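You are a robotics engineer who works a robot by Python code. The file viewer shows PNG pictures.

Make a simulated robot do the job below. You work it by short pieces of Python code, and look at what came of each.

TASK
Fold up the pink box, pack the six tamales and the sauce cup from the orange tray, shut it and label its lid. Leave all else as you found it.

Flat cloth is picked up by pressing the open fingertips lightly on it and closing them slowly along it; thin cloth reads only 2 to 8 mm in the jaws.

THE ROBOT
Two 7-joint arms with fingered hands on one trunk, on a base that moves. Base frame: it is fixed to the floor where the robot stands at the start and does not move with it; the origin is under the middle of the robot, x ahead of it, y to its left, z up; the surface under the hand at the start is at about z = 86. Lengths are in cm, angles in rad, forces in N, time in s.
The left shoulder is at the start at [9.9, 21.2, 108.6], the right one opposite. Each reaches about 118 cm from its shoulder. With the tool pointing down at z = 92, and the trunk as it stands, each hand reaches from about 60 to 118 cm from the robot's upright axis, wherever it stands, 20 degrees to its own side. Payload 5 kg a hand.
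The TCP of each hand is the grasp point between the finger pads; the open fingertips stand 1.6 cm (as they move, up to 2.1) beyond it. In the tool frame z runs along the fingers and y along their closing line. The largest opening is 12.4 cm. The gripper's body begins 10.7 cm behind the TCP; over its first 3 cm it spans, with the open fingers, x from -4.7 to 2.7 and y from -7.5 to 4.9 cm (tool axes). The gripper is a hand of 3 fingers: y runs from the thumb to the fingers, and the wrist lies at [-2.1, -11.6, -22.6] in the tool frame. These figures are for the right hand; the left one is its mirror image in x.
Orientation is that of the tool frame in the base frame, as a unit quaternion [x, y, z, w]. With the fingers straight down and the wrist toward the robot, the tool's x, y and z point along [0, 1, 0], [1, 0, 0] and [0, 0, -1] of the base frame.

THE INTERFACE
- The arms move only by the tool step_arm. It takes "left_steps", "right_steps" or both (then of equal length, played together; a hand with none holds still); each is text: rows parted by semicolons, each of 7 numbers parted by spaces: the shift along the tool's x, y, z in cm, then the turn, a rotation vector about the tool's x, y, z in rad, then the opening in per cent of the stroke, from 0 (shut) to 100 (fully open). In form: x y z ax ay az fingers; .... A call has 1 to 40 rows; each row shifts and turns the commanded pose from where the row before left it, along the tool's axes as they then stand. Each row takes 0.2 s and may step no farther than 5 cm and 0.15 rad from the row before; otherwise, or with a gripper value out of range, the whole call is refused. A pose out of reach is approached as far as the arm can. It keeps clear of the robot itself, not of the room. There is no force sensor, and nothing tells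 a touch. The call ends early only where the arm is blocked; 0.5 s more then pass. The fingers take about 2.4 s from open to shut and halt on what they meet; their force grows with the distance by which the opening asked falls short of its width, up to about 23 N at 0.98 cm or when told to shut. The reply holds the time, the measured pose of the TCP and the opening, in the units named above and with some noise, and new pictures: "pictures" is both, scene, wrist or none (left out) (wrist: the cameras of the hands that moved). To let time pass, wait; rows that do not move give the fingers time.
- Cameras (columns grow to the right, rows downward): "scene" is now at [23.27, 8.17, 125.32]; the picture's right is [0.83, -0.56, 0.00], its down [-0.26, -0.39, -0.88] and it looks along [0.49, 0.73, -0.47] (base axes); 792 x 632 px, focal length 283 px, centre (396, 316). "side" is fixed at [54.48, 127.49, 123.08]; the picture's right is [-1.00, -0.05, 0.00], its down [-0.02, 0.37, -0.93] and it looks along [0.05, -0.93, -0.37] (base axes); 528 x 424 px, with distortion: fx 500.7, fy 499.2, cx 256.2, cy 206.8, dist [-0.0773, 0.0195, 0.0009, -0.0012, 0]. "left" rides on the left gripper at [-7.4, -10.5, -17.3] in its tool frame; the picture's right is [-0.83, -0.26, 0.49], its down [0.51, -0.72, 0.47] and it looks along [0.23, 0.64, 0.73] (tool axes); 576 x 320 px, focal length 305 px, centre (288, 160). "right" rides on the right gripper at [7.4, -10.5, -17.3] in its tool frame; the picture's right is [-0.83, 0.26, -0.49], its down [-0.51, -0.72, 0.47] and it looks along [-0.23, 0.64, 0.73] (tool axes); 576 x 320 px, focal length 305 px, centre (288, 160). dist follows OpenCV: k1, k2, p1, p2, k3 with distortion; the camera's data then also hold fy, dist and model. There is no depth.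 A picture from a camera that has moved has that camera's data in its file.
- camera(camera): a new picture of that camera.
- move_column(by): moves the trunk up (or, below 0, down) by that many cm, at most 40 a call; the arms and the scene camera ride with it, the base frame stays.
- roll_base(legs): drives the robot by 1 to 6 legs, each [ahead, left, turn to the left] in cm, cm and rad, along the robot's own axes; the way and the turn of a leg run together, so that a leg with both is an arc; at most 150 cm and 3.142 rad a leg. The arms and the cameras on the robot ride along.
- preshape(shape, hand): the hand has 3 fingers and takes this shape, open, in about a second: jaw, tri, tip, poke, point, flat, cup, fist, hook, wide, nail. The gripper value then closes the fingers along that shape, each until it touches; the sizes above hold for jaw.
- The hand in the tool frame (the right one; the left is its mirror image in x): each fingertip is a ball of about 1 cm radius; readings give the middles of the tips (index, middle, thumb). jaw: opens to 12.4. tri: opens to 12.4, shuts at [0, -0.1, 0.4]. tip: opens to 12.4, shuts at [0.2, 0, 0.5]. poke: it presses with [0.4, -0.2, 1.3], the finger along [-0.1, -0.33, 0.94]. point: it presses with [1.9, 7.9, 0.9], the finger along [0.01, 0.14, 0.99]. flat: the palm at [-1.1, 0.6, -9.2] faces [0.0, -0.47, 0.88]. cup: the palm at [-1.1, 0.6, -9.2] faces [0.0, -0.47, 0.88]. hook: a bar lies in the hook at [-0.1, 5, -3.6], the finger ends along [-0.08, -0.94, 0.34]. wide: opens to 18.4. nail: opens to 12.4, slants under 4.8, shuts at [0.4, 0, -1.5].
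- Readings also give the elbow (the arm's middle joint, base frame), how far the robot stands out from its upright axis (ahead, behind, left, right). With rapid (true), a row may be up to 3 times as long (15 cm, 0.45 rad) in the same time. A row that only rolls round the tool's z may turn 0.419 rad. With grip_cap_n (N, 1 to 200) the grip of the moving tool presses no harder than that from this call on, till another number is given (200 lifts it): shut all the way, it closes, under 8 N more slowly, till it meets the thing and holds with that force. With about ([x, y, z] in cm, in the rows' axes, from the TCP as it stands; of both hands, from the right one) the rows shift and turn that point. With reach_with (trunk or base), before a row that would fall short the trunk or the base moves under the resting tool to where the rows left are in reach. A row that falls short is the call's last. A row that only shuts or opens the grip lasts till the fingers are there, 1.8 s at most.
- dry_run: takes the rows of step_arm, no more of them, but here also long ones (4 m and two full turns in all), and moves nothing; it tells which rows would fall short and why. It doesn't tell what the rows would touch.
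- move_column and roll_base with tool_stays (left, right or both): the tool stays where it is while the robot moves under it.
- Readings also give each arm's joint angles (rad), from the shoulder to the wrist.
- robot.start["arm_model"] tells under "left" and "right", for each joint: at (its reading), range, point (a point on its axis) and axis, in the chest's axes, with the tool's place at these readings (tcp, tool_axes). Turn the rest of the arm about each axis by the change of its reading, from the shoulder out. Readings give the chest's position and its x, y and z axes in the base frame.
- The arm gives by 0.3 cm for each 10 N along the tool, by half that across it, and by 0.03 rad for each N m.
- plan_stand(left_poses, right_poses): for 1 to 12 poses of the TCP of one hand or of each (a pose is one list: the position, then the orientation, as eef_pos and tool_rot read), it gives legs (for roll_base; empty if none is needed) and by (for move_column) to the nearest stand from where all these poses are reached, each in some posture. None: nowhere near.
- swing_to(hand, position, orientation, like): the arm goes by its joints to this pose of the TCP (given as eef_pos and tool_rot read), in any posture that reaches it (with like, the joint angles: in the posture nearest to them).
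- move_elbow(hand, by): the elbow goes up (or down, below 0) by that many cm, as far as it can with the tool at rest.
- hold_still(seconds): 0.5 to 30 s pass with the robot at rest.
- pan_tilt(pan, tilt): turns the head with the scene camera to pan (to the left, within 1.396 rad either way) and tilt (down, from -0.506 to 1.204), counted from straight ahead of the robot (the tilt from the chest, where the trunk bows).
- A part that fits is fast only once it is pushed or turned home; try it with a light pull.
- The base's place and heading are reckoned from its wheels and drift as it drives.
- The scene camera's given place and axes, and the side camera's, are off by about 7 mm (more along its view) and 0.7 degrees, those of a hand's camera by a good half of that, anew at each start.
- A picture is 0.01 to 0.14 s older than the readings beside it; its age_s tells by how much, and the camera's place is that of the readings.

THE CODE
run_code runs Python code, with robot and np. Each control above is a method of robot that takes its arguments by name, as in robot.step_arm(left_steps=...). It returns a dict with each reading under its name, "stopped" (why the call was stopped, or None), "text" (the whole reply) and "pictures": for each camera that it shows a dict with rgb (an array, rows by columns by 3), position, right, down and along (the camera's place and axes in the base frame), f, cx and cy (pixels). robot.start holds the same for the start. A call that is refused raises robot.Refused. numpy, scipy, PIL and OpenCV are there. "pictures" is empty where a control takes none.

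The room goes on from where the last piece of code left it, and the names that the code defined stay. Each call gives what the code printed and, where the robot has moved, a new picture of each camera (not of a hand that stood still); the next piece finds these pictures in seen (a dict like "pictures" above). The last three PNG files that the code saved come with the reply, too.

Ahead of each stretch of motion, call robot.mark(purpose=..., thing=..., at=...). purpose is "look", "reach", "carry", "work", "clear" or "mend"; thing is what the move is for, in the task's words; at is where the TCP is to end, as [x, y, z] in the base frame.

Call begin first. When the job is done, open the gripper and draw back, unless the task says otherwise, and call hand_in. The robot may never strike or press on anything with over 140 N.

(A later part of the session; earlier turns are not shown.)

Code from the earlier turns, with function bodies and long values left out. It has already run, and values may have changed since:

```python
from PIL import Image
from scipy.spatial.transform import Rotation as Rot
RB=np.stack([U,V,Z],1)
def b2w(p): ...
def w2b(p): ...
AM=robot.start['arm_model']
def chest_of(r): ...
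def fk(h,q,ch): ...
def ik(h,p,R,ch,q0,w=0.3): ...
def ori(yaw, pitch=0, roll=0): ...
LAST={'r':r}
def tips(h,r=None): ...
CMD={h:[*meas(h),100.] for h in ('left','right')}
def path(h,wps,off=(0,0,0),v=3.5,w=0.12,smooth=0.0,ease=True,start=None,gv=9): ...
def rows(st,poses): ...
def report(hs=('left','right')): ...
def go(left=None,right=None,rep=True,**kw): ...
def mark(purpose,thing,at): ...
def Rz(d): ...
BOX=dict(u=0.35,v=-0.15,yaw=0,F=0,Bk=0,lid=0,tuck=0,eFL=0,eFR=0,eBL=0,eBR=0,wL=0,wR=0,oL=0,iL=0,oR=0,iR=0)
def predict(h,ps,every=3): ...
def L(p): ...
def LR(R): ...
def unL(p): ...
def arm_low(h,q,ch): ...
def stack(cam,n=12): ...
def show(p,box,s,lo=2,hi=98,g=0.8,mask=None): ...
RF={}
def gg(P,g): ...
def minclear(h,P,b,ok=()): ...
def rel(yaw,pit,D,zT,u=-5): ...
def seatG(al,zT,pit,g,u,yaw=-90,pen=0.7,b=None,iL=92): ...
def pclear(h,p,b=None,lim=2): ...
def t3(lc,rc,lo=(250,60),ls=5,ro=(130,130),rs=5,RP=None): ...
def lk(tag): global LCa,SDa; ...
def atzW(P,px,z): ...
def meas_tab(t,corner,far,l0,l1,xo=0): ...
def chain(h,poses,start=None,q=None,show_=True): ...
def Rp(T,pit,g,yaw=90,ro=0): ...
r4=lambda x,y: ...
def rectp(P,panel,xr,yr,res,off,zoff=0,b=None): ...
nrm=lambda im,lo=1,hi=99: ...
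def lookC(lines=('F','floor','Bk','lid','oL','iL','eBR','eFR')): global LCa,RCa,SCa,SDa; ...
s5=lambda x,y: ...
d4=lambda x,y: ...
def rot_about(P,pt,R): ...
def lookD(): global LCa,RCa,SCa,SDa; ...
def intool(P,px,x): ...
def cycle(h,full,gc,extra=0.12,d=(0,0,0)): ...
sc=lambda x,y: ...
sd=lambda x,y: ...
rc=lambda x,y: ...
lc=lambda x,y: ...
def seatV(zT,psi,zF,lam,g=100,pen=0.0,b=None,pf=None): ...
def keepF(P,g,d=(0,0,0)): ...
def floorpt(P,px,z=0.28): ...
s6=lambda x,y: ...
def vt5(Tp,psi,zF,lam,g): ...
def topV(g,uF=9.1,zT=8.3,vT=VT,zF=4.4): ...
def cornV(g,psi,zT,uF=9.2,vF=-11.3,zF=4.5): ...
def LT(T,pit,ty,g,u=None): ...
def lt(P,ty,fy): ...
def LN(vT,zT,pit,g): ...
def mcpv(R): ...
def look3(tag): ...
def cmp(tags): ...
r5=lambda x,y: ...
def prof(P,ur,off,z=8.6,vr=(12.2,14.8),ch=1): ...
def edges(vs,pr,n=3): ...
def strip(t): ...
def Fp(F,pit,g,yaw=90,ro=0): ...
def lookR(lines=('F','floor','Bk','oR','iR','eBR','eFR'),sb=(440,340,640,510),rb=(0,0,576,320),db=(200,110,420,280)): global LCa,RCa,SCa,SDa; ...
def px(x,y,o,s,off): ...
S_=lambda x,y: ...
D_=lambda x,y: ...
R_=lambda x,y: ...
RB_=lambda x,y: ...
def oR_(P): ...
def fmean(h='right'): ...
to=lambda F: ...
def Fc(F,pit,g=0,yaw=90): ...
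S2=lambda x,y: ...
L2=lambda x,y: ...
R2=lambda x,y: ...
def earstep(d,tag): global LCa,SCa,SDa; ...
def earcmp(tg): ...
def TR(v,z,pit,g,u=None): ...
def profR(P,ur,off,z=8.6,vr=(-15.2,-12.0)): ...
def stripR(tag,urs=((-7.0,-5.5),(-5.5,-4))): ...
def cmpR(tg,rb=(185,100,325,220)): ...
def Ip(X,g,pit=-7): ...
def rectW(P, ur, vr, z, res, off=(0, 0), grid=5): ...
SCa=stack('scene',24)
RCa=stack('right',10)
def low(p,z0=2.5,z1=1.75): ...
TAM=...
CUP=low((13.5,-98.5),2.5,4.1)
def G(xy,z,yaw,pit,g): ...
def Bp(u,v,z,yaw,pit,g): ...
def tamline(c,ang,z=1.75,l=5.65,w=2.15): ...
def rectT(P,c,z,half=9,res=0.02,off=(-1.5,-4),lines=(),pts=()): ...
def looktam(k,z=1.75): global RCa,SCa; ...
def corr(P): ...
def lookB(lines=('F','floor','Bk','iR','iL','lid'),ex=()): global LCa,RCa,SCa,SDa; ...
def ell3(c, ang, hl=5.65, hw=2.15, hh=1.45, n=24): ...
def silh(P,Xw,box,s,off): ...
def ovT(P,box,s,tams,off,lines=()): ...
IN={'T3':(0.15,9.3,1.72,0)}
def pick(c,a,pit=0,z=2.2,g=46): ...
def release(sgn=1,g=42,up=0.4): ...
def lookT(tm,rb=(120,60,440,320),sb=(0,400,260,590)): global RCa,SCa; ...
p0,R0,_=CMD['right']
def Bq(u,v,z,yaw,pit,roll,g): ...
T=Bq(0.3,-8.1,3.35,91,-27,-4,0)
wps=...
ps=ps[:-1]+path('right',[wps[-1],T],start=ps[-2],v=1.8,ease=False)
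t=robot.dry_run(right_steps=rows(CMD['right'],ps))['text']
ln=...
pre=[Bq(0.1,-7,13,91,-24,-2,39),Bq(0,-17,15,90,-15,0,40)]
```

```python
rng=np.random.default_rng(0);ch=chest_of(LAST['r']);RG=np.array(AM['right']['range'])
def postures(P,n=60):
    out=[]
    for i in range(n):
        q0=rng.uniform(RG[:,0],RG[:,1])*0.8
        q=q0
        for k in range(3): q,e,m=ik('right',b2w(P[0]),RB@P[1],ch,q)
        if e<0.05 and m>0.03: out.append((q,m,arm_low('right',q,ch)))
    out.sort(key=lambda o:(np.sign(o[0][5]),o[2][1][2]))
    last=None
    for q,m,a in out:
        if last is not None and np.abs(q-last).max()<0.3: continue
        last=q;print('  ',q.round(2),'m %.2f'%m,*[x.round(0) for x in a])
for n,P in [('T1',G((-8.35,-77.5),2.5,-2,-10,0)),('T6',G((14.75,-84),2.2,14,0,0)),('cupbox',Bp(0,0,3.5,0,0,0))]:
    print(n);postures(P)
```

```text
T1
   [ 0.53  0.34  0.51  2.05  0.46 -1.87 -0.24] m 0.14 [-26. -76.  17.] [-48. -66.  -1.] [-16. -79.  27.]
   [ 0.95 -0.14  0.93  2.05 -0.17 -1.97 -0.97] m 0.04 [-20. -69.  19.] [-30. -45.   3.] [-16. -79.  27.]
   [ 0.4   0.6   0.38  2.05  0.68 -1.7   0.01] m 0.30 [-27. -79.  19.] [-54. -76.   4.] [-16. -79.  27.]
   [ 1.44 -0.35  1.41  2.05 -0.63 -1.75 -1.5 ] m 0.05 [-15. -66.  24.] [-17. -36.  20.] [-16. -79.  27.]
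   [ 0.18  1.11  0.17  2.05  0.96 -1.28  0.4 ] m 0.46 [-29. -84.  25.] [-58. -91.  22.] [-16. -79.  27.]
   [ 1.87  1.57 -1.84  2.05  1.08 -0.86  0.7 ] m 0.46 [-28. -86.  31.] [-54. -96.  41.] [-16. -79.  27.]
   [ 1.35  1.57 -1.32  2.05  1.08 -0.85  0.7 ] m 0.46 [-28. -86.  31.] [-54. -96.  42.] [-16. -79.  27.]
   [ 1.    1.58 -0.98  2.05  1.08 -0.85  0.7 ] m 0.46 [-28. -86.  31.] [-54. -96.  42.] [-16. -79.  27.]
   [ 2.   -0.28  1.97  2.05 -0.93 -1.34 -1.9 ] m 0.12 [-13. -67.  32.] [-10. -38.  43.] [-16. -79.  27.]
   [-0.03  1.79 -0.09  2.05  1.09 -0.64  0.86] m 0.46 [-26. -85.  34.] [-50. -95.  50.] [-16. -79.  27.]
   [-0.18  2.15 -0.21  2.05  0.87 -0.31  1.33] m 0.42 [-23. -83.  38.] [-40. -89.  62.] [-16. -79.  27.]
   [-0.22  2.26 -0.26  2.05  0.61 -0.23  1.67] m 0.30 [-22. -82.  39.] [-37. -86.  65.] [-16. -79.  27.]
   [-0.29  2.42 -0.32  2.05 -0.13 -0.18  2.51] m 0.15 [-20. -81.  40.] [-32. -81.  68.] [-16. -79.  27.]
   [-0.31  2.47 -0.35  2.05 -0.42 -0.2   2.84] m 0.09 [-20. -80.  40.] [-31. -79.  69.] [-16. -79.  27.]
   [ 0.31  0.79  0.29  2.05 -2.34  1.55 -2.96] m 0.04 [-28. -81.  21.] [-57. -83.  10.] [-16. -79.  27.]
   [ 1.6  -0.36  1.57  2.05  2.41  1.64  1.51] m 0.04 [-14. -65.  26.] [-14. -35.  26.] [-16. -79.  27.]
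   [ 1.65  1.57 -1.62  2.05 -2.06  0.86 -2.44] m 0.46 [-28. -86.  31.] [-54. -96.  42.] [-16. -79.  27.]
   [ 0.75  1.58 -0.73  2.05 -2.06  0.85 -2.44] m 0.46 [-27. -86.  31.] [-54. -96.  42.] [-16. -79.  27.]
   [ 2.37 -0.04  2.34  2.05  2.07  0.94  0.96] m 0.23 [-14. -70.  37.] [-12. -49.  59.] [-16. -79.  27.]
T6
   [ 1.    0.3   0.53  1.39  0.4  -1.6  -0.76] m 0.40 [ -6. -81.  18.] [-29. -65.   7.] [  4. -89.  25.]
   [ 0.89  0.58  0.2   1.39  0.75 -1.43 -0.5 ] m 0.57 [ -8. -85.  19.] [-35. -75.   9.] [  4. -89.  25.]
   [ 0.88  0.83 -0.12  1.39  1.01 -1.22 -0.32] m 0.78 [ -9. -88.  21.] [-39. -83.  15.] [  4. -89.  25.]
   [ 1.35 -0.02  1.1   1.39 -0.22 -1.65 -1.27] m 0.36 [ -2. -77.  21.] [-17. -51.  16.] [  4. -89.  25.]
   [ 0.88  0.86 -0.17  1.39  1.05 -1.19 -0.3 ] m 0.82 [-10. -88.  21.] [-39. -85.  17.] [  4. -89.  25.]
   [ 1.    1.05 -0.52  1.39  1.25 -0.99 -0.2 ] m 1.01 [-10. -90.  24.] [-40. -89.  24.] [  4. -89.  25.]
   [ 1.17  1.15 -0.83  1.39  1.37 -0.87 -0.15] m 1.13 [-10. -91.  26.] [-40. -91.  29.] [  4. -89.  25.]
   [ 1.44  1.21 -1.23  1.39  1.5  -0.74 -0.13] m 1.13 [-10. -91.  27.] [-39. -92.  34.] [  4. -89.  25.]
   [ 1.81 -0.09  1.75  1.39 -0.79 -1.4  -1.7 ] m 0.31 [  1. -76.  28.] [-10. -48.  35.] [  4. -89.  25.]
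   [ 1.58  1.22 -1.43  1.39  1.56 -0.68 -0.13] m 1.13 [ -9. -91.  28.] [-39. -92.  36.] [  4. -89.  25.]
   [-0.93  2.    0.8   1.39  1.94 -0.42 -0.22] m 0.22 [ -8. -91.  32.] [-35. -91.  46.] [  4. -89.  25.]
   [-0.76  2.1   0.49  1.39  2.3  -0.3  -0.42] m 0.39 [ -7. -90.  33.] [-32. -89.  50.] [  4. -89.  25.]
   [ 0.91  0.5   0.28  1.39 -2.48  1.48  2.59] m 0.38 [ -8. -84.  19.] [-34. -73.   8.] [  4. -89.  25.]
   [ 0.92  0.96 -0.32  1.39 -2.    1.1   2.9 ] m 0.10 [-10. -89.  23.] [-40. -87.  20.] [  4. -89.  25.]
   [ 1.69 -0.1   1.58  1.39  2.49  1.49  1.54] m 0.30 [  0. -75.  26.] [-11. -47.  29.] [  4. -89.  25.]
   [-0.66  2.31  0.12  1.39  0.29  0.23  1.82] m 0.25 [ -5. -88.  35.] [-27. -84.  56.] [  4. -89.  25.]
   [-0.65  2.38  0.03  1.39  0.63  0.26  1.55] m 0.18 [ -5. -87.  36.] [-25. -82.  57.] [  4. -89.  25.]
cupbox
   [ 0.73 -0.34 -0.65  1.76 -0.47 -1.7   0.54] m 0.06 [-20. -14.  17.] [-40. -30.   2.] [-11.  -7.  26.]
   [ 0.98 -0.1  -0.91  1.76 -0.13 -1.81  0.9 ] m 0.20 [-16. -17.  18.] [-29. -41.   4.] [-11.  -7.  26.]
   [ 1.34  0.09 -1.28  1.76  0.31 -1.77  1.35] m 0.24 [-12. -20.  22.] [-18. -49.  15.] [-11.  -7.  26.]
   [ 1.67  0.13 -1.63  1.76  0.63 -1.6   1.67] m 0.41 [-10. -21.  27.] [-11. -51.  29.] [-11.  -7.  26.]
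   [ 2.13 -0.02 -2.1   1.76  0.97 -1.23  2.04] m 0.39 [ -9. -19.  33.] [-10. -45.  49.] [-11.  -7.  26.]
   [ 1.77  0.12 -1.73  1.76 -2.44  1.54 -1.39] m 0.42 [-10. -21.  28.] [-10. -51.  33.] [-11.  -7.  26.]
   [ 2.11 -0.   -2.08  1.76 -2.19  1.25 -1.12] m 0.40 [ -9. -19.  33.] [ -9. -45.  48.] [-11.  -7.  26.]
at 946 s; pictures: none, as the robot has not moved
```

```python
q=np.array(LAST['r']['right_joint angles'])
pre=[Bq(0.2,-7.0,8,91,-26,-2,39),Bq(-0.5,-7.5,13,91,-20,0,40),Bq(-4,-20,16,90,-5,0,43)]
o=chain('right',pre);qa=np.array(o[-1][2]);print(o[-1])
HV=G((-8.0,-77.5),10,-2,-10,43)
qb,e,m=ik('right',b2w(HV[0]),RB@HV[1],ch,np.array([1.5,1.5,-1.3,2.05,1.08,-0.85,0.7]));print(qb,e,m)
for t in np.linspace(0,1,11):
    qq=qa+(qb-qa)*t;p,R,pts=fk('right',qq,ch);pw=w2b(p);ln_=pre[-1][0]+(HV[0]-pre[-1][0])*t
    print('%.1f'%t,pw.round(1),'dev %.1f'%np.linalg.norm(pw-ln_),(RB.T@R)[:,2].round(2),*[x.round(0) for x in arm_low('right',qq,ch)])
```

```text
(np.float64(0.07), np.float64(0.0), [1.97, 0.68, -1.64, 1.97, -1.44, 0.97, 2.83], [[-6.0, -48.0, 40.0], [-18.0, -76.0, 42.0], [-2.0, -35.0, 39.0]])
[ 1.49  1.61 -1.31  2.09  1.21 -0.98  0.63] 0.001019079601381379 0.42159464933375945
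0.0 [ -3.5 -25.1  16.3] dev 0.5 [ 0.01 -0.09 -1.  ] [ -6. -48.  41.] [-18. -76.  43.] [ -2. -35.  40.]
0.1 [ -4.7 -23.8  19. ] dev 7.4 [-0.06  0.2  -0.98] [ -6. -53.  39.] [-20. -79.  41.] [ -1. -40.  39.]
0.2 [ -3.5 -23.8  22.9] dev 14.3 [-0.05  0.46 -0.89] [ -7. -57.  38.] [-24. -83.  40.] [ -1. -45.  37.]
0.3 [  0.1 -26.   26.6] dev 20.0 [ 0.06  0.64 -0.77] [ -9. -62.  37.] [-27. -86.  39.] [ -2. -49.  36.]
0.4 [  5.  -30.9  29. ] dev 24.0 [ 0.23  0.71 -0.67] [-11. -66.  36.] [-31. -88.  38.] [ -3. -54.  35.]
0.5 [  9.7 -38.3  29.1] dev 25.9 [ 0.41  0.65 -0.64] [-13. -70.  35.] [-35. -91.  38.] [ -4. -59.  34.]
0.6 [ 12.6 -47.4  26.7] dev 25.4 [ 0.51  0.51 -0.69] [-15. -74.  35.] [-39. -93.  38.] [ -6. -64.  34.]
0.7 [ 12.4 -57.1  22.4] dev 22.4 [ 0.5   0.32 -0.8 ] [-18. -77.  35.] [-43. -94.  39.] [ -8. -68.  33.]
0.8 [  8.6 -65.9  17.3] dev 16.9 [ 0.36  0.16 -0.92] [-21. -80.  35.] [-47. -95.  40.] [-10. -72.  33.]
0.9 [  1.5 -72.9  12.7] dev 9.3 [ 0.12  0.05 -0.99] [-24. -83.  36.] [-52. -96.  41.] [-13. -76.  34.]
1.0 [ -8.  -77.5  10. ] dev 0.0 [-0.17  0.01 -0.98] [-28. -86.  37.] [-56. -96.  43.] [-16. -79.  34.]
at 946 s; pictures: none, as the robot has not moved
```

```python
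def swingdev(qa,qb,pr=False):
    pa=w2b(fk('right',qa,ch)[0]);pb=w2b(fk('right',qb,ch)[0]);d=(pb-pa)/np.linalg.norm(pb-pa);mx=0;mz=99
    for t in np.linspace(0,1,11):
        qq=qa+(qb-qa)*t;p,R,pts=fk('right',qq,ch);pw=w2b(p);x=pw-pa;s=np.clip(x@d,0,np.linalg.norm(pb-pa));dv=np.linalg.norm(x-s*d);mx=max(mx,dv);mz=min(mz,pw[2])
        if pr: print('%.1f'%t,pw.round(1),'dev %.1f'%dv,(RB.T@R)[:,2].round(2),*[x.round(0) for x in arm_low('right',qq,ch)])
    return round(mx,1),round(mz,1)
for S in [G((-5,-30),18,90,20,43),G((-5,-30),18,90,35,43),G((-5,-32),19,75,30,43),G((-4,-36),19,70,35,43),G((-3,-40),19,60,35,43),G((-2,-45),19,55,30,43)]:
    o=chain('right',pre[:2]+[Bq(-3,-16,16,90,-5,0,43),S]);qa=np.array(o[-1][2])
    print(S[0],qa,swingdev(qa,qb))
```

```text
[ -5 -30  18] [ 1.7   0.95 -1.42  2.03 -1.1   0.76  2.36] (np.float64(20.7), np.float64(10.0))
[ -5 -30  18] [ 1.45  0.98 -1.22  2.   -0.84  0.7   2.03] (np.float64(19.5), np.float64(10.0))
[ -5 -32  19] [ 1.63  1.1  -1.42  2.16 -1.19  0.44  2.5 ] (np.float64(18.3), np.float64(10.0))
[ -4 -36  19] [ 1.5   1.19 -1.32  2.16 -1.03  0.37  2.31] (np.float64(16.9), np.float64(10.0))
[ -3 -40  19] [ 1.6   1.29 -1.45  2.21 -1.26  0.22  2.58] (np.float64(16.2), np.float64(10.0))
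[ -2 -45  19] [ 1.73  1.35 -1.55  2.2  -1.4   0.28  2.77] (np.float64(16.4), np.float64(10.0))
at 946 s; pictures: none, as the robot has not moved
```

```python
TAM[1]=(np.array([-8.25,-77.9]),-92);TAM[2]=(np.array([-8.1,-92.8]),-87)
S=G((-4,-38),19,68,33,43)
ps=path('right',[Bq(0.2,-7.0,8,91,-26,-2,39),Bq(-0.5,-7.3,13,91,-20,0,40),Bq(-3,-16,17,88,-2,0,43),S],v=4.3,w=0.135,smooth=0.8)
print(len(ps),[minclear('right',P,BOX) for P in ps[:9]])
t=robot.dry_run(right_steps=rows(CMD['right'],ps))['text'];print(t)
HV=G((-7.9,-78.2),9.5,-2,-10,43)
qb,e,m=ik('right',b2w(HV[0]),RB@HV[1],ch,np.array([1.3,1.45,-1.15,2.05,1.08,-1.0,0.6]));print(qb,e,m,arm_low('right',qb,ch))
def swing(h,P,like):
    r=robot.swing_to(hand=h,position=[float(x) for x in b2w(P[0])],orientation=[float(x) for x in Rot.from_matrix(RB@P[1]).as_quat()],like=[float(x) for x in like]);LAST['r']=r
    CMD[h]=[P[0].copy(),P[1].copy(),CMD[h][2]];print(r['stopped']);report((h,));return r
if 'every row' in t:
    mark('reach','tamale',G(TAM[1][0],2.5,0,0,0)[0]);go(right=ps)
    qa=np.array(LAST['r']['right_joint angles']);ch=chest_of(LAST['r']);print(swingdev(qa,qb,True))
```

```text
12 [(0.61, 'th2-iR'), (1.01, 'th2-iR'), (3.0, 'th2-sR'), (4, None), (4, None), (4, None), (4, None), (4, None), (4, None)]
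every row is in reach
right fingertips at the last pose, as now bent (base frame): [[57.0, 13.9, 106.5], [59.4, 13.7, 106.5], [57.6, 8.0, 102.8]]
[ 1.31  1.62 -1.14  2.08  1.21 -0.96  0.62] 0.0009052868737339231 0.43689165047026357 (array([-27.66, -86.26,  36.66]), array([-55.52, -96.38,  43.3 ]), array([-15.45, -80.07,  33.72]))
right tcp [ -4.16 -38.31  19.1 ] err [-0.16 -0.31  0.1 ] rot err [-0.06 -0.13 -0.05] w 5.18 elbow [-39. -93.  36.] q [ 1.58  1.24 -1.38  2.18 -1.07  0.37  2.38]
   tips [[-3.75, -34.84, 20.67], [-1.58, -35.81, 20.62], [-5.19, -40.91, 16.75]]
0.0 [ -4.1 -38.1  19.1] dev 0.0 [ 0.21  0.5  -0.84] [-19. -70.  33.] [-39. -93.  36.] [-10. -59.  32.]
0.1 [ -1.5 -39.7  21.9] dev 4.1 [ 0.29  0.57 -0.76] [-19. -72.  33.] [-41. -93.  36.] [-11. -61.  32.]
0.2 [  1.6 -42.8  23.8] dev 8.3 [ 0.4   0.59 -0.71] [-20. -74.  33.] [-43. -94.  37.] [-11. -64.  31.]
0.3 [  4.8 -47.1  24.6] dev 12.2 [ 0.49  0.54 -0.68] [-21. -76.  33.] [-44. -94.  37.] [-11. -66.  31.]
0.4 [  7.3 -52.4  24.2] dev 15.1 [ 0.56  0.45 -0.7 ] [-22. -77.  33.] [-46. -95.  38.] [-12. -68.  31.]
0.5 [  8.6 -58.2  22.5] dev 16.5 [ 0.58  0.33 -0.75] [-23. -79.  33.] [-48. -95.  38.] [-12. -70.  32.]
0.6 [  8.3 -64.1  19.8] dev 16.3 [ 0.53  0.2  -0.82] [-24. -80.  34.] [-49. -96.  39.] [-13. -72.  32.]
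0.7 [  6.4 -69.3  16.6] dev 14.3 [ 0.41  0.1  -0.91] [-25. -82.  34.] [-51. -96.  40.] [-13. -74.  32.]
0.8 [  2.8 -73.6  13.3] dev 10.7 [ 0.24  0.03 -0.97] [-26. -83.  35.] [-53. -96.  41.] [-14. -76.  32.]
0.9 [ -2.2 -76.6  10.7] dev 5.8 [ 0.04 -0.   -1.  ] [-27. -85.  36.] [-54. -96.  42.] [-15. -78.  33.]
1.0 [ -8.  -78.1   9.1] dev 0.0 [-0.18  0.01 -0.98] [-28. -86.  36.] [-56. -96.  43.] [-15. -80.  33.]
(np.float64(16.5), np.float64(9.1))
at 949 s; pictures: scene, right, side
```

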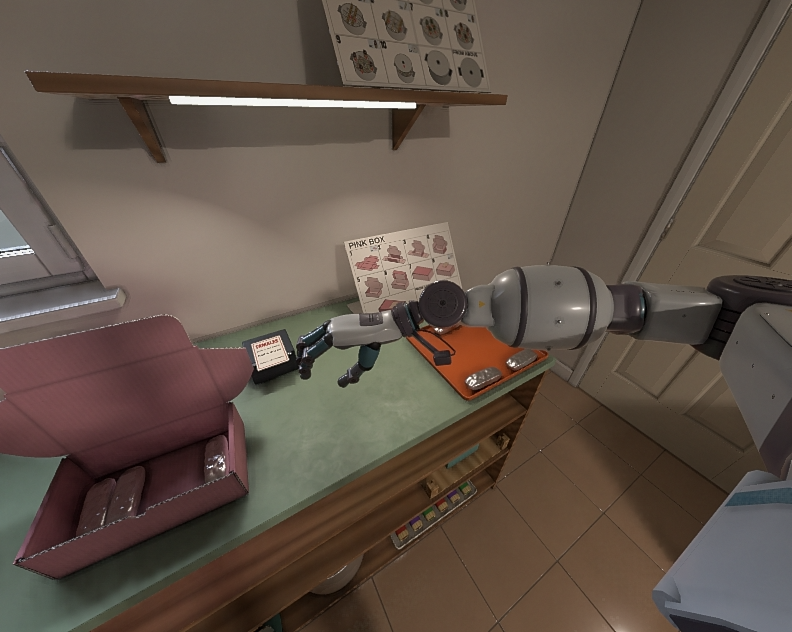

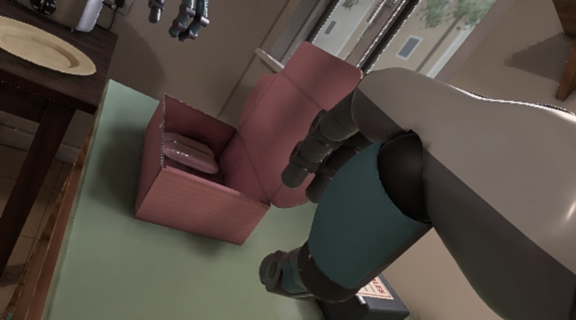

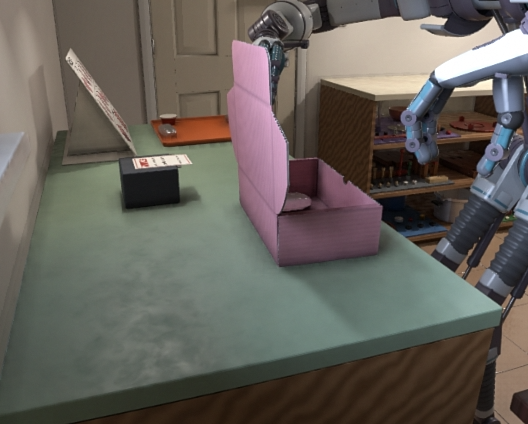

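```python
swing('right',HV,qb);looktam(1)
```

```text
None
right tcp [ -7.91 -78.21   9.49] err [-0.01 -0.01 -0.01] rot err [ 0.2  -0.27 -0.01] w 5.18 elbow [-56. -96.  43.] q [ 1.44  1.62 -1.26  2.08  1.22 -0.96  0.61]
   tips [[-4.34, -77.41, 8.36], [-4.52, -79.79, 8.37], [-11.56, -78.11, 9.66]]
[[0.92, 3.68, 0.52], [-1.46, 3.58, 0.52], [-0.02, -3.63, 0.45]] 5.18 953.1
at 953 s; pictures: scene, right, side, a.png, b.png
```

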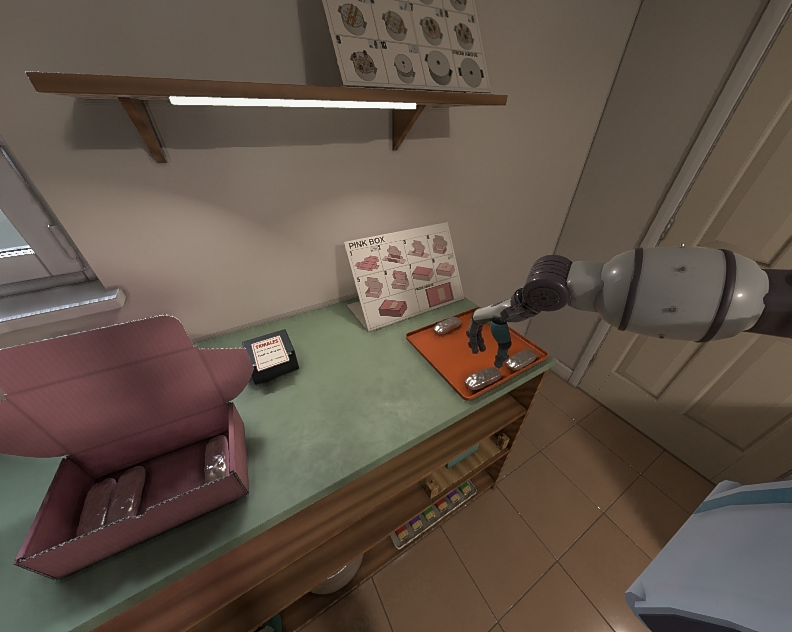

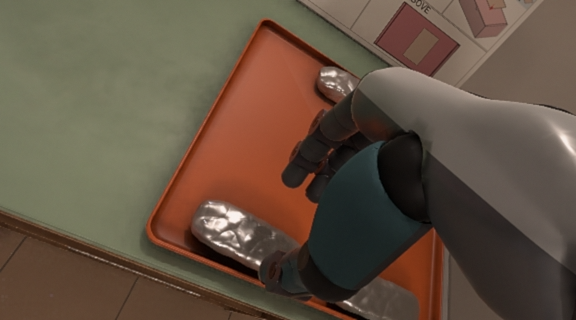

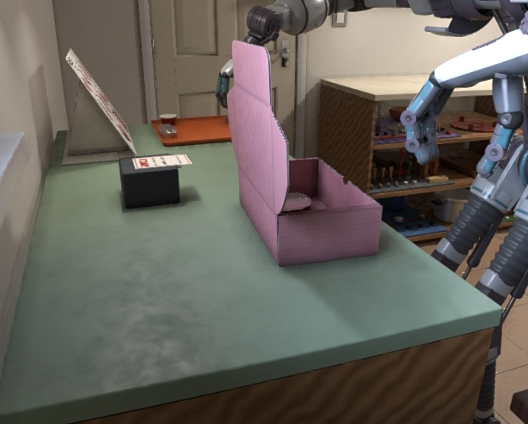

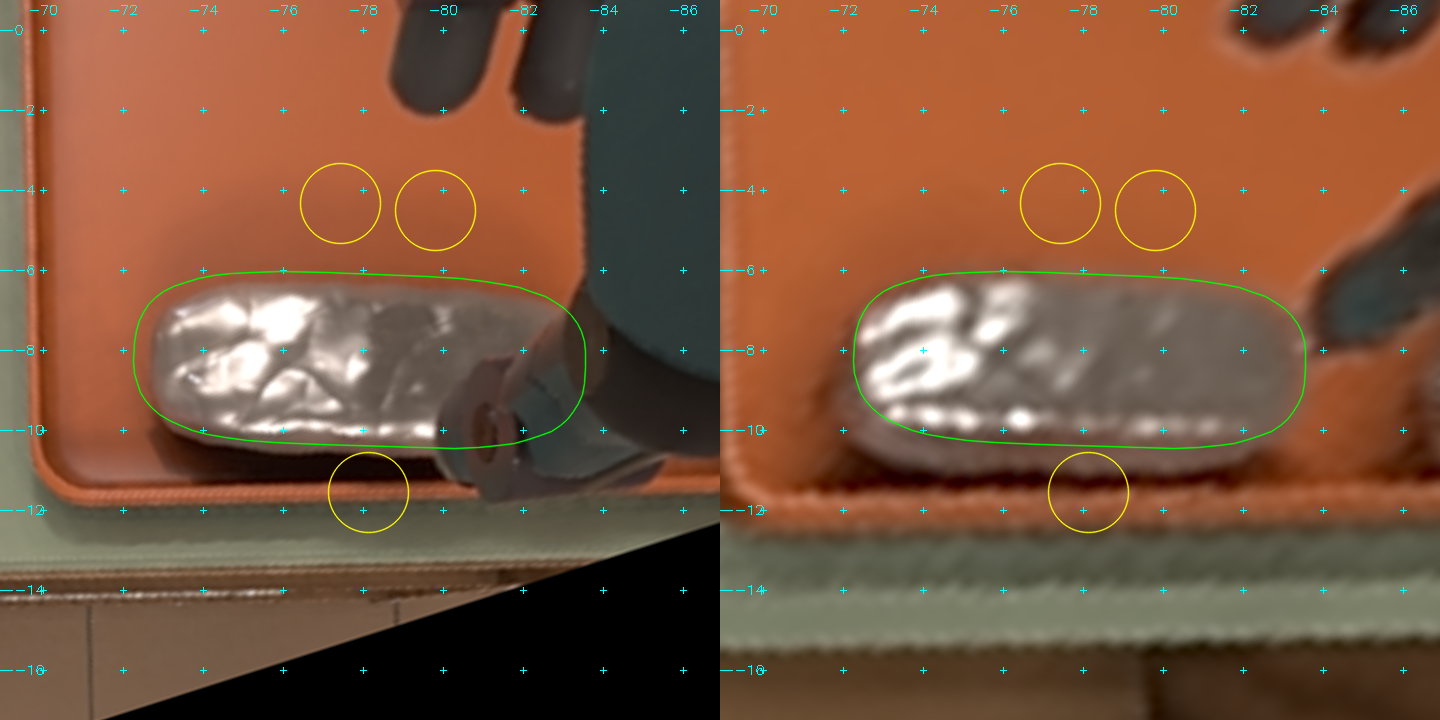

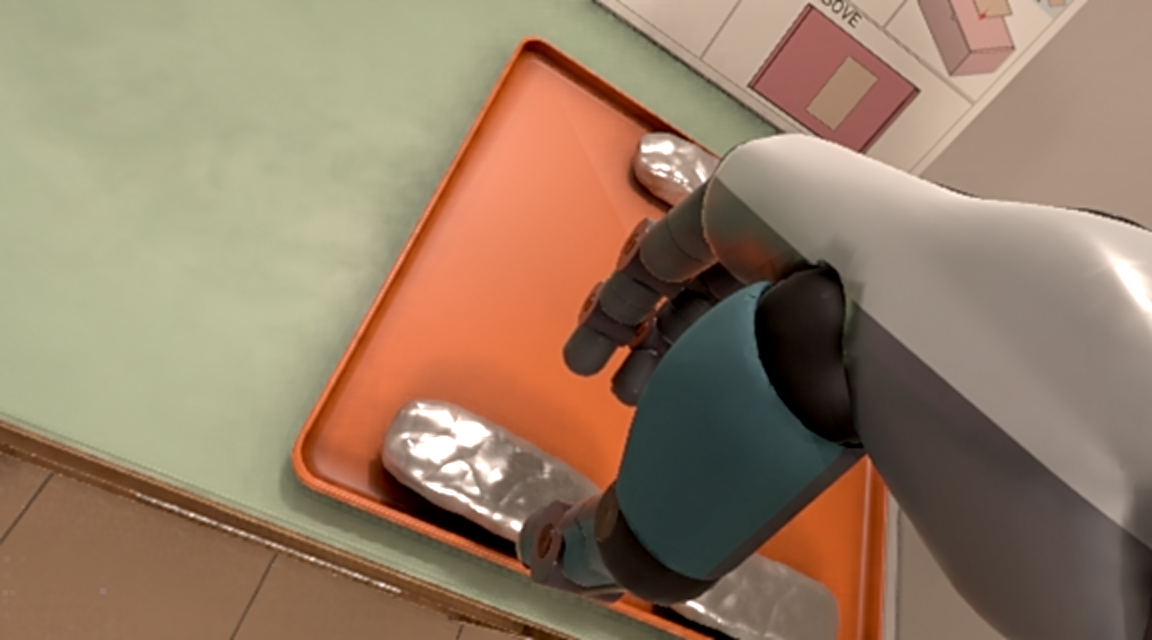

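```python
RF['hT1']=RCa
def pickrim(c,a):
    ax=Rz(a)[:2,0];ny=Rz(a)[:2,1];c=np.array(c)-0.15*ax
    P1=corr(G(c+0.2*ny,2.78,a+90,-10,43));P2=corr(G(c+0.9*ny,2.6,a+90,-7.5,43));P3=corr(G(c+1.55*ny,2.27,a+90,-4,43))
    ps=path('right',[[P1[0]+[0,0,2.5],P1[1],43],P1],v=2.2)
    ps=ps+path('right',[P2,P3],start=ps[-1],v=0.6,ease=False)
    go(right=ps,rep=False);go(right=[gg(P3,0)]);print(LAST['r']['right_fingertips'])
pickrim((-8.5,-78.15),-92)
```

```text
right tcp [ -6.94 -77.92   2.55] err [-0.    0.12  0.27] rot err [ 0.27  0.46 -0.14] w 2.96 elbow [-55. -97.  42.] q [ 1.33  1.59 -1.32  2.06  0.98 -0.76  0.77]
   tips [[-5.51, -77.16, 2.0], [-5.65, -79.49, 1.93], [-11.06, -77.81, 2.48]]
[[0.82, 1.43, 0.44], [-1.52, 1.39, 0.51], [-0.04, -4.11, 0.39]]
at 957 s; pictures: scene, right, side
```

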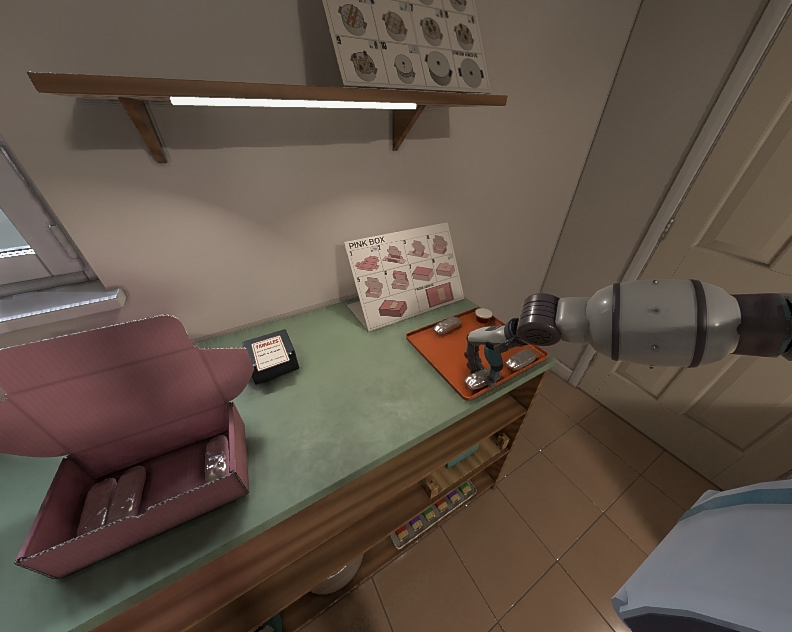

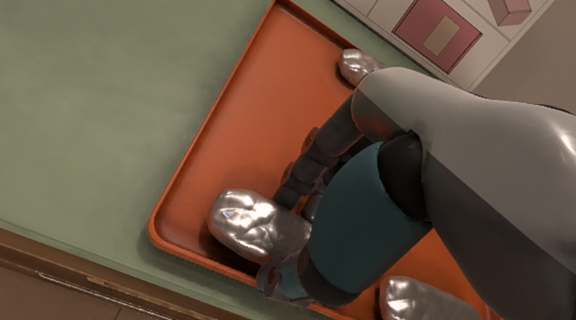

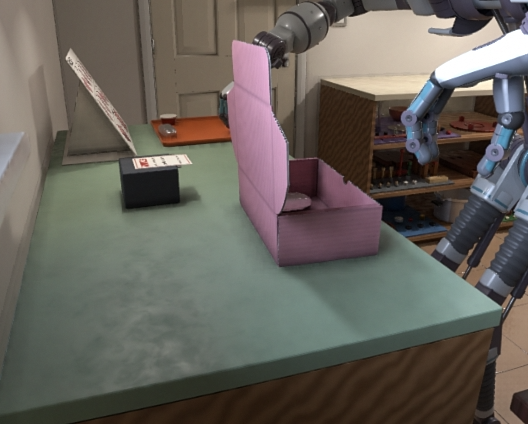

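```python
looktam(1);Image.fromarray(show(RCa,(140,130,380,320),5,hi=99.5)).save('b.png');Image.fromarray(show(SCa,(440,320,540,410),10,hi=99.5)).save('c.png')
```

```text
[[0.82, 1.43, 0.44], [-1.52, 1.39, 0.51], [-0.04, -4.11, 0.39]] 2.96 957.3
at 957 s; pictures: a.png, b.png, c.png
```

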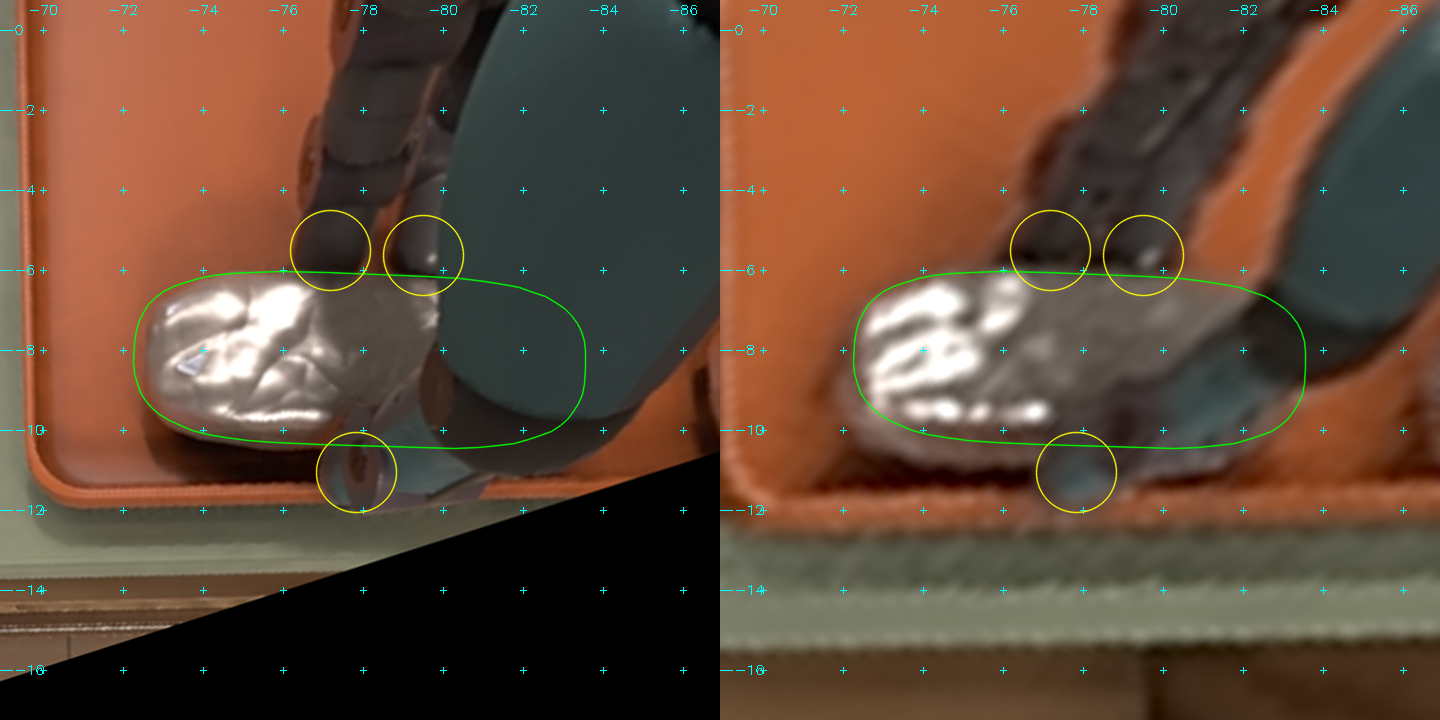

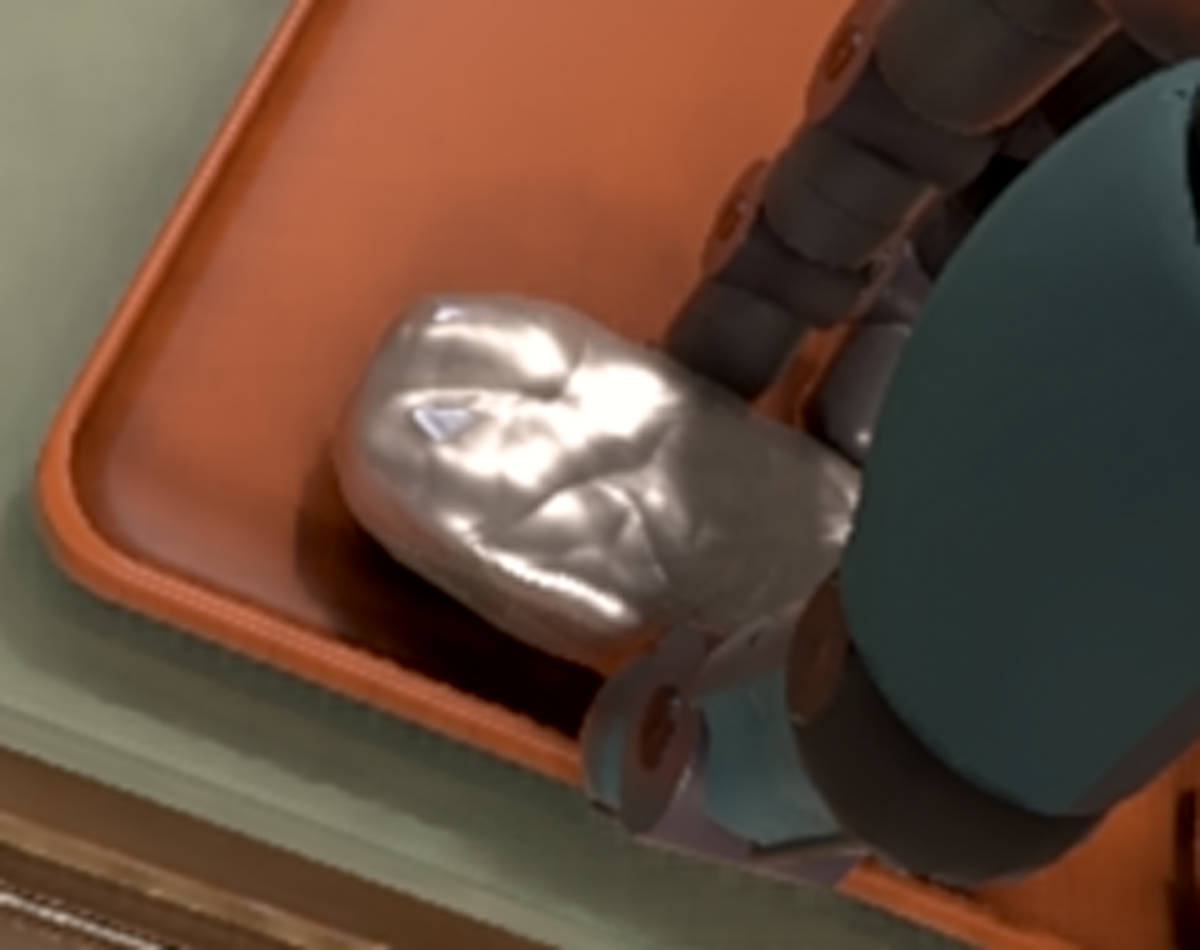

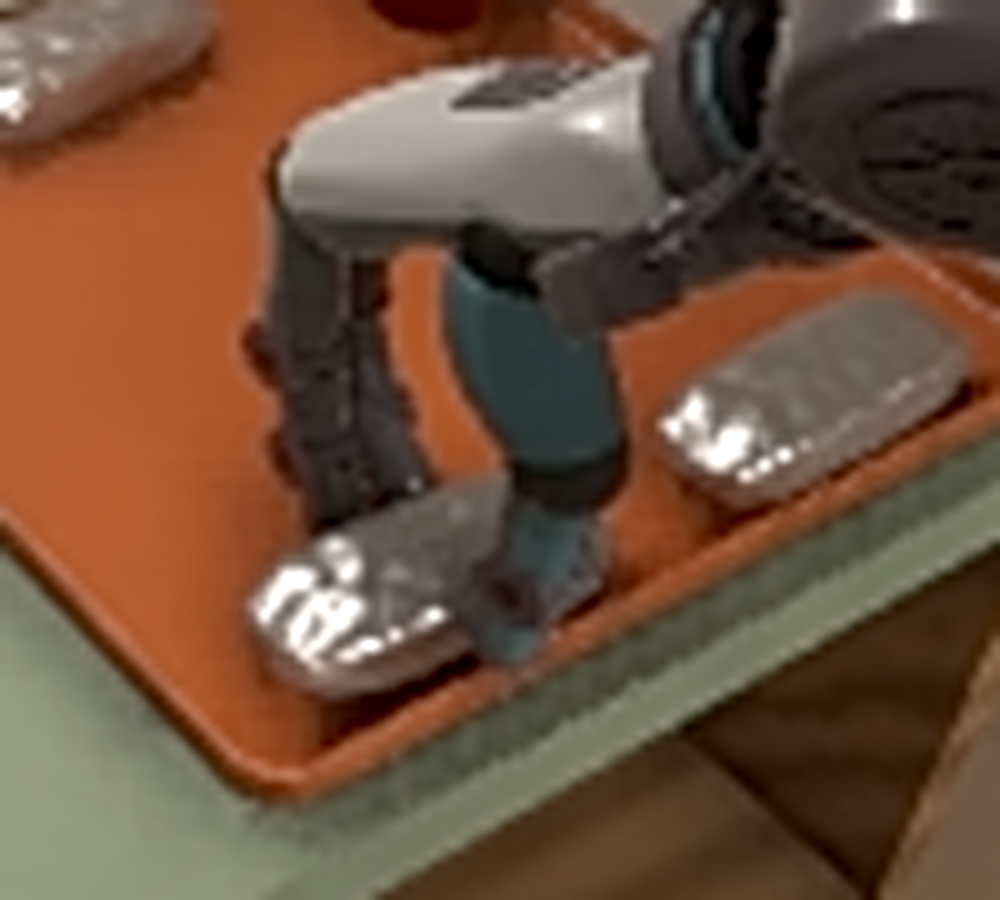

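```python
p0,R0,_=CMD['right']
mark('carry','tamale',Bp(0.3,-4,3.3,90,-27,0)[0])
go(right=[[p0+[0,0,z],R0,0] for z in (0.3,0.6,1.0,1.6,2.5,3.6,4.5)]);print(LAST['r']['right_fingertips'])
RCa=stack('right',6);SCa=stack('scene',8);Image.fromarray(np.hstack([show(RCa,(140,130,380,320),4,hi=99.5),show(SCa,(440,315,540,410),8,hi=99.5)])).save('b.png')
```

```text
right tcp [ -6.87 -78.08   6.73] err [ 0.06 -0.04 -0.05] rot err [ 0.18 -0.02  0.02] w 2.55 elbow [-56. -97.  43.] q [ 1.35  1.63 -1.26  2.09  1.06 -0.81  0.72]
   tips [[-5.4, -77.36, 6.12], [-5.55, -79.7, 6.08], [-10.71, -77.98, 6.61]]
[[0.77, 1.49, 0.51], [-1.57, 1.42, 0.55], [-0.03, -3.82, 0.39]]
at 959 s; pictures: scene, right, side, b.png
```

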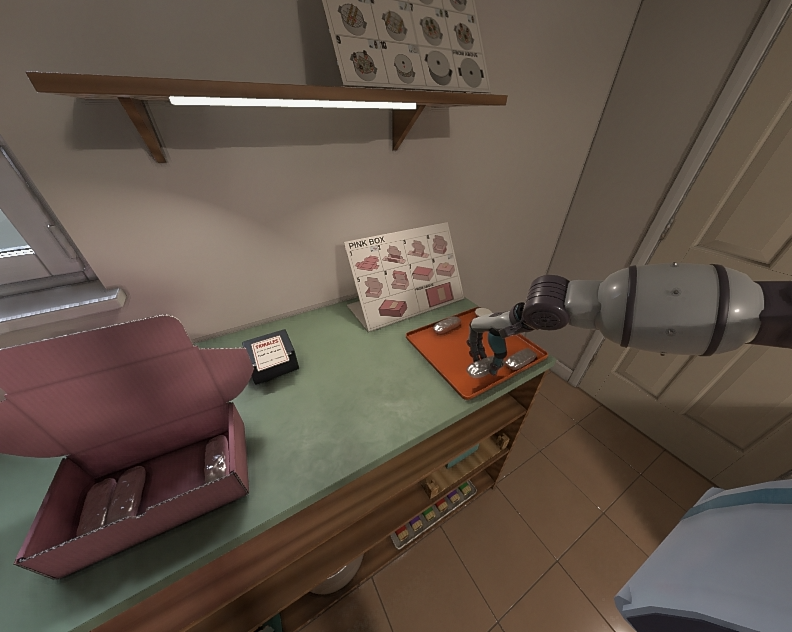

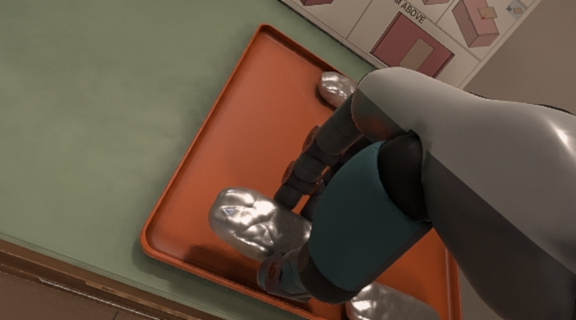

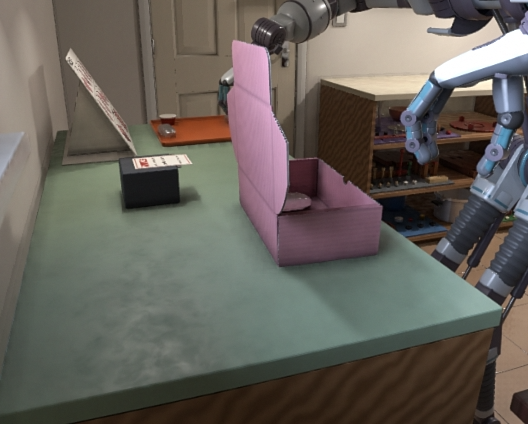

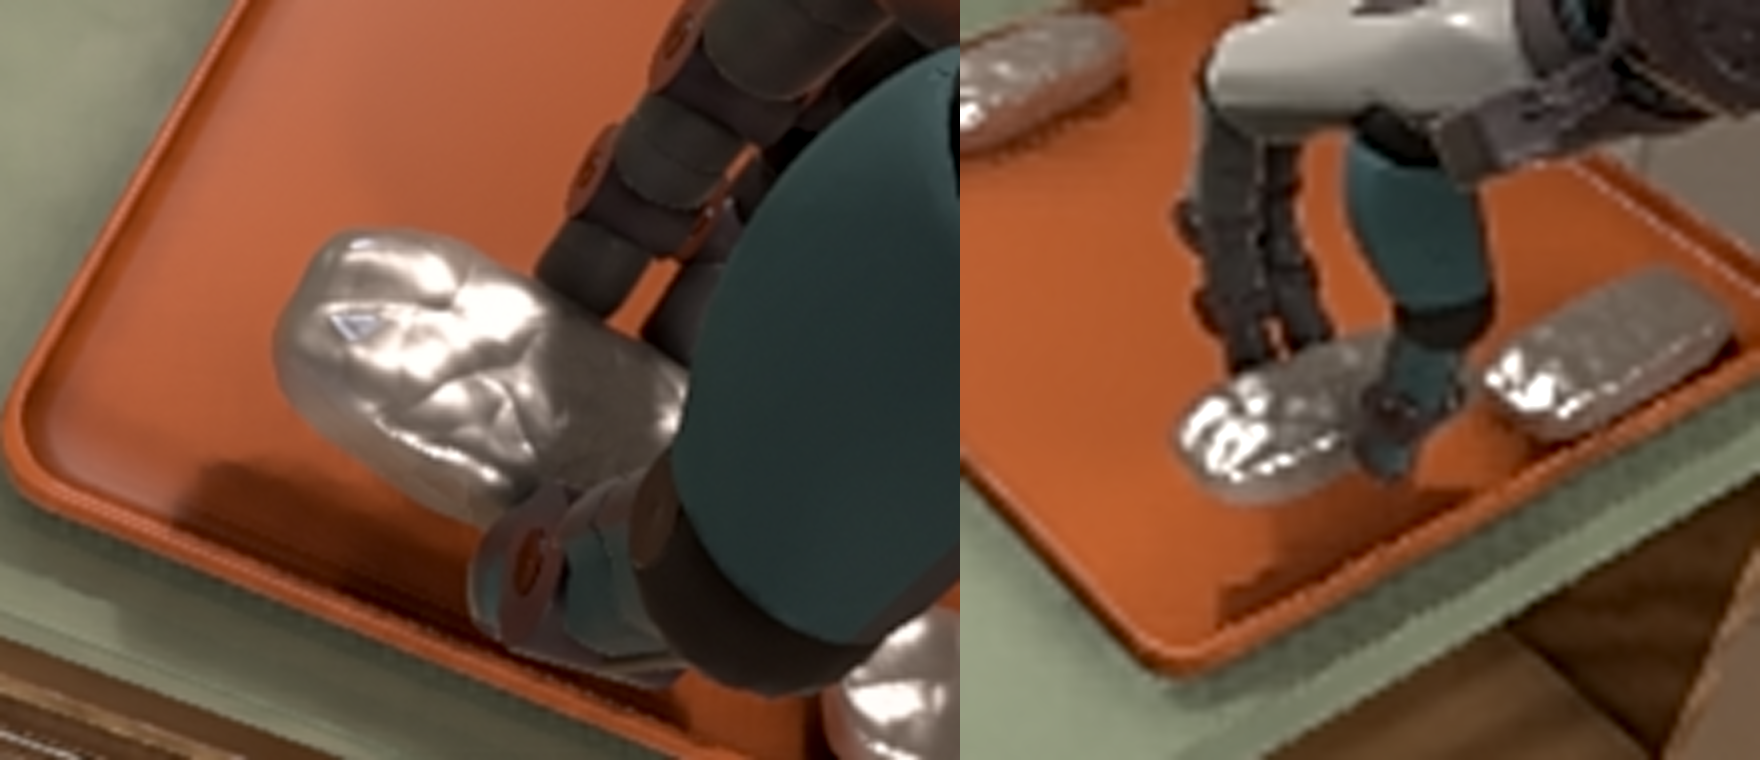

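```python
del TAM[1]
p0,R0,_=CMD['right']
T=Bq(0.2,-3.55,2.8,90,-24,0,0)
wps=[G((-5.5,-73),12,5,-4,0),G((-2,-48),15,50,-10,0),Bq(-0.3,-15,14.5,87,-20,0,0),Bq(0.0,-3.6,12.3,90,-24,0,0),Bq(0.1,-3.0,7.5,90,-24,0,0)]
ps=path('right',wps,v=4.0,w=0.115,smooth=1.1,ease=True)
ps=ps[:-1]+path('right',[wps[-1],T],start=ps[-2],v=1.8,ease=False)
print(len(ps),[minclear('right',[P[0],P[1],40],BOX) for P in ps[-11:]]);predict('right',ps,4)
t=robot.dry_run(right_steps=rows(CMD['right'],ps))['text'];print(t)
```

```text
25 [(4, None), (3.56, 'f0-sR'), (3.1, 'f1-sR'), (3.15, 'wrist-tuck'), (2.95, 'wrist-tuck'), (2.67, 'wrist-tuck'), (2.44, 'wrist-tuck'), (2.27, 'wrist-tuck'), (2.22, 'wrist-tuck'), (1.11, 'f0-floor'), (-0.35, 'f0-floor')]
0 [ -6.7 -77.1   7.7] [ 1.36  1.62 -1.25  2.11  1.07 -0.83  0.7 ] e 0.00 m 0.41 bulb,elb,wr [-29. -86.  35.] [-56. -96.  43.] [-17. -79.  31.]
4 [ -4.4 -65.2  12.9] [ 1.46  1.45 -1.17  2.16  1.24 -1.02  0.43] e 0.00 m 0.35 bulb,elb,wr [-23. -79.  37.] [-49. -96.  39.] [-12. -70.  37.]
8 [ -2.4 -50.8  14.6] [ 1.56  1.15 -1.18  2.12  1.36 -1.19  0.15] e 0.00 m 0.40 bulb,elb,wr [-15. -69.  37.] [-36. -91.  35.] [ -6. -58.  39.]
12 [ -1.1 -35.4  14.8] [ 1.66  0.78 -1.26  2.    1.39 -1.35  0.01] e 0.00 m 0.51 bulb,elb,wr [ -7. -54.  37.] [-22. -80.  33.] [ -2. -41.  40.]
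16 [ -0.  -19.7  14.1] [ 1.73  0.4  -1.34  1.76  1.43 -1.45 -0.18] e 0.00 m 0.56 bulb,elb,wr [ -2. -36.  37.] [-13. -64.  33.] [  2. -23.  39.]
20 [ 0.7 -8.6  8.6] [ 1.72  0.15 -1.43  1.53  1.36 -1.43 -0.2 ] e 0.00 m 0.55 bulb,elb,wr [ -0. -24.  33.] [-11. -52.  31.] [  3. -10.  34.]
24 [ 0.8 -8.6  2.8] [ 1.66  0.15 -1.48  1.49  1.31 -1.37 -0.23] e 0.00 m 0.55 bulb,elb,wr [ -1. -24.  28.] [-11. -52.  28.] [  3. -10.  28.]
every row is in reach
right fingertips at the last pose, as now bent (base frame): [[51.7, 40.9, 87.7], [54.0, 41.6, 87.8], [53.9, 36.5, 90.0]]
at 959 s; pictures: scene, side
```

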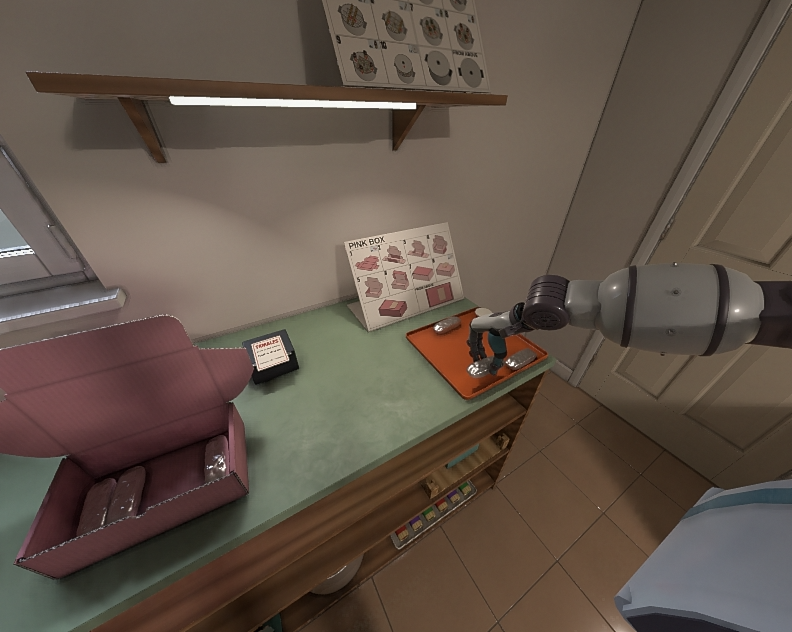

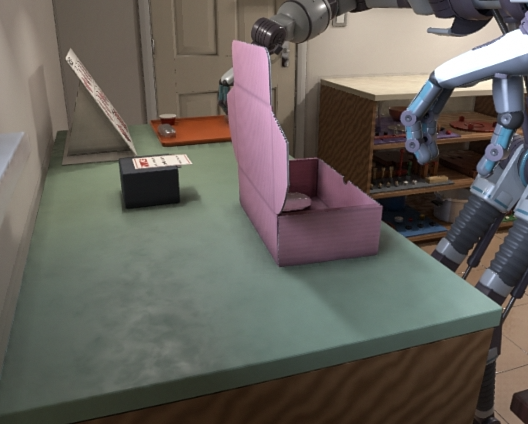

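```python
mark('carry','tamale',T[0]);go(right=ps)
print([unL(t).round(2) for t in tips('right')],LAST['r']['right_fingertips'])
P=CMD['right'];ny=P[1][:,1]
go(right=[[P[0]-0.2*ny,P[1],27],[P[0]-0.6*ny+[0,0,0.05],P[1],34],[P[0]-0.95*ny+[0,0,0.2],P[1],40],[P[0]-1.0*ny+[0,0,0.3],P[1],41]])
IN['T1']=(0.3,-5.0,1.72,0);lookT(IN.values(),rb=(60,0,440,320))
```

```text
right tcp [ 0.74 -8.36  3.04] err [-0.06  0.27  0.24] rot err [ 0.08  0.1  -0.27] w 2.66 elbow [-11. -52.  28.] q [ 1.66  0.14 -1.48  1.49  1.31 -1.37 -0.22]
   tips [[-0.18, -7.08, 1.9], [2.23, -7.2, 1.93], [0.66, -12.01, 4.23]]
[array([-0.82, -2.02,  1.9 ]), array([ 1.59, -2.08,  1.93]), array([ 0.15, -6.93,  4.23])] [[0.96, 1.61, 0.53], [-1.45, 1.55, 0.52], [-0.03, -3.82, 0.39]]
right tcp [ 0.74 -9.56  3.62] err [-0.03 -0.01  0.11] rot err [ 0.08  0.1  -0.27] w 5.14 elbow [-11. -53.  29.] q [ 1.67  0.17 -1.47  1.52  1.32 -1.38 -0.22]
   tips [[-0.04, -6.64, 1.83], [2.43, -6.75, 1.8], [0.72, -13.85, 5.09]]
at 966 s; pictures: scene, right, side, a.png, b.png
```

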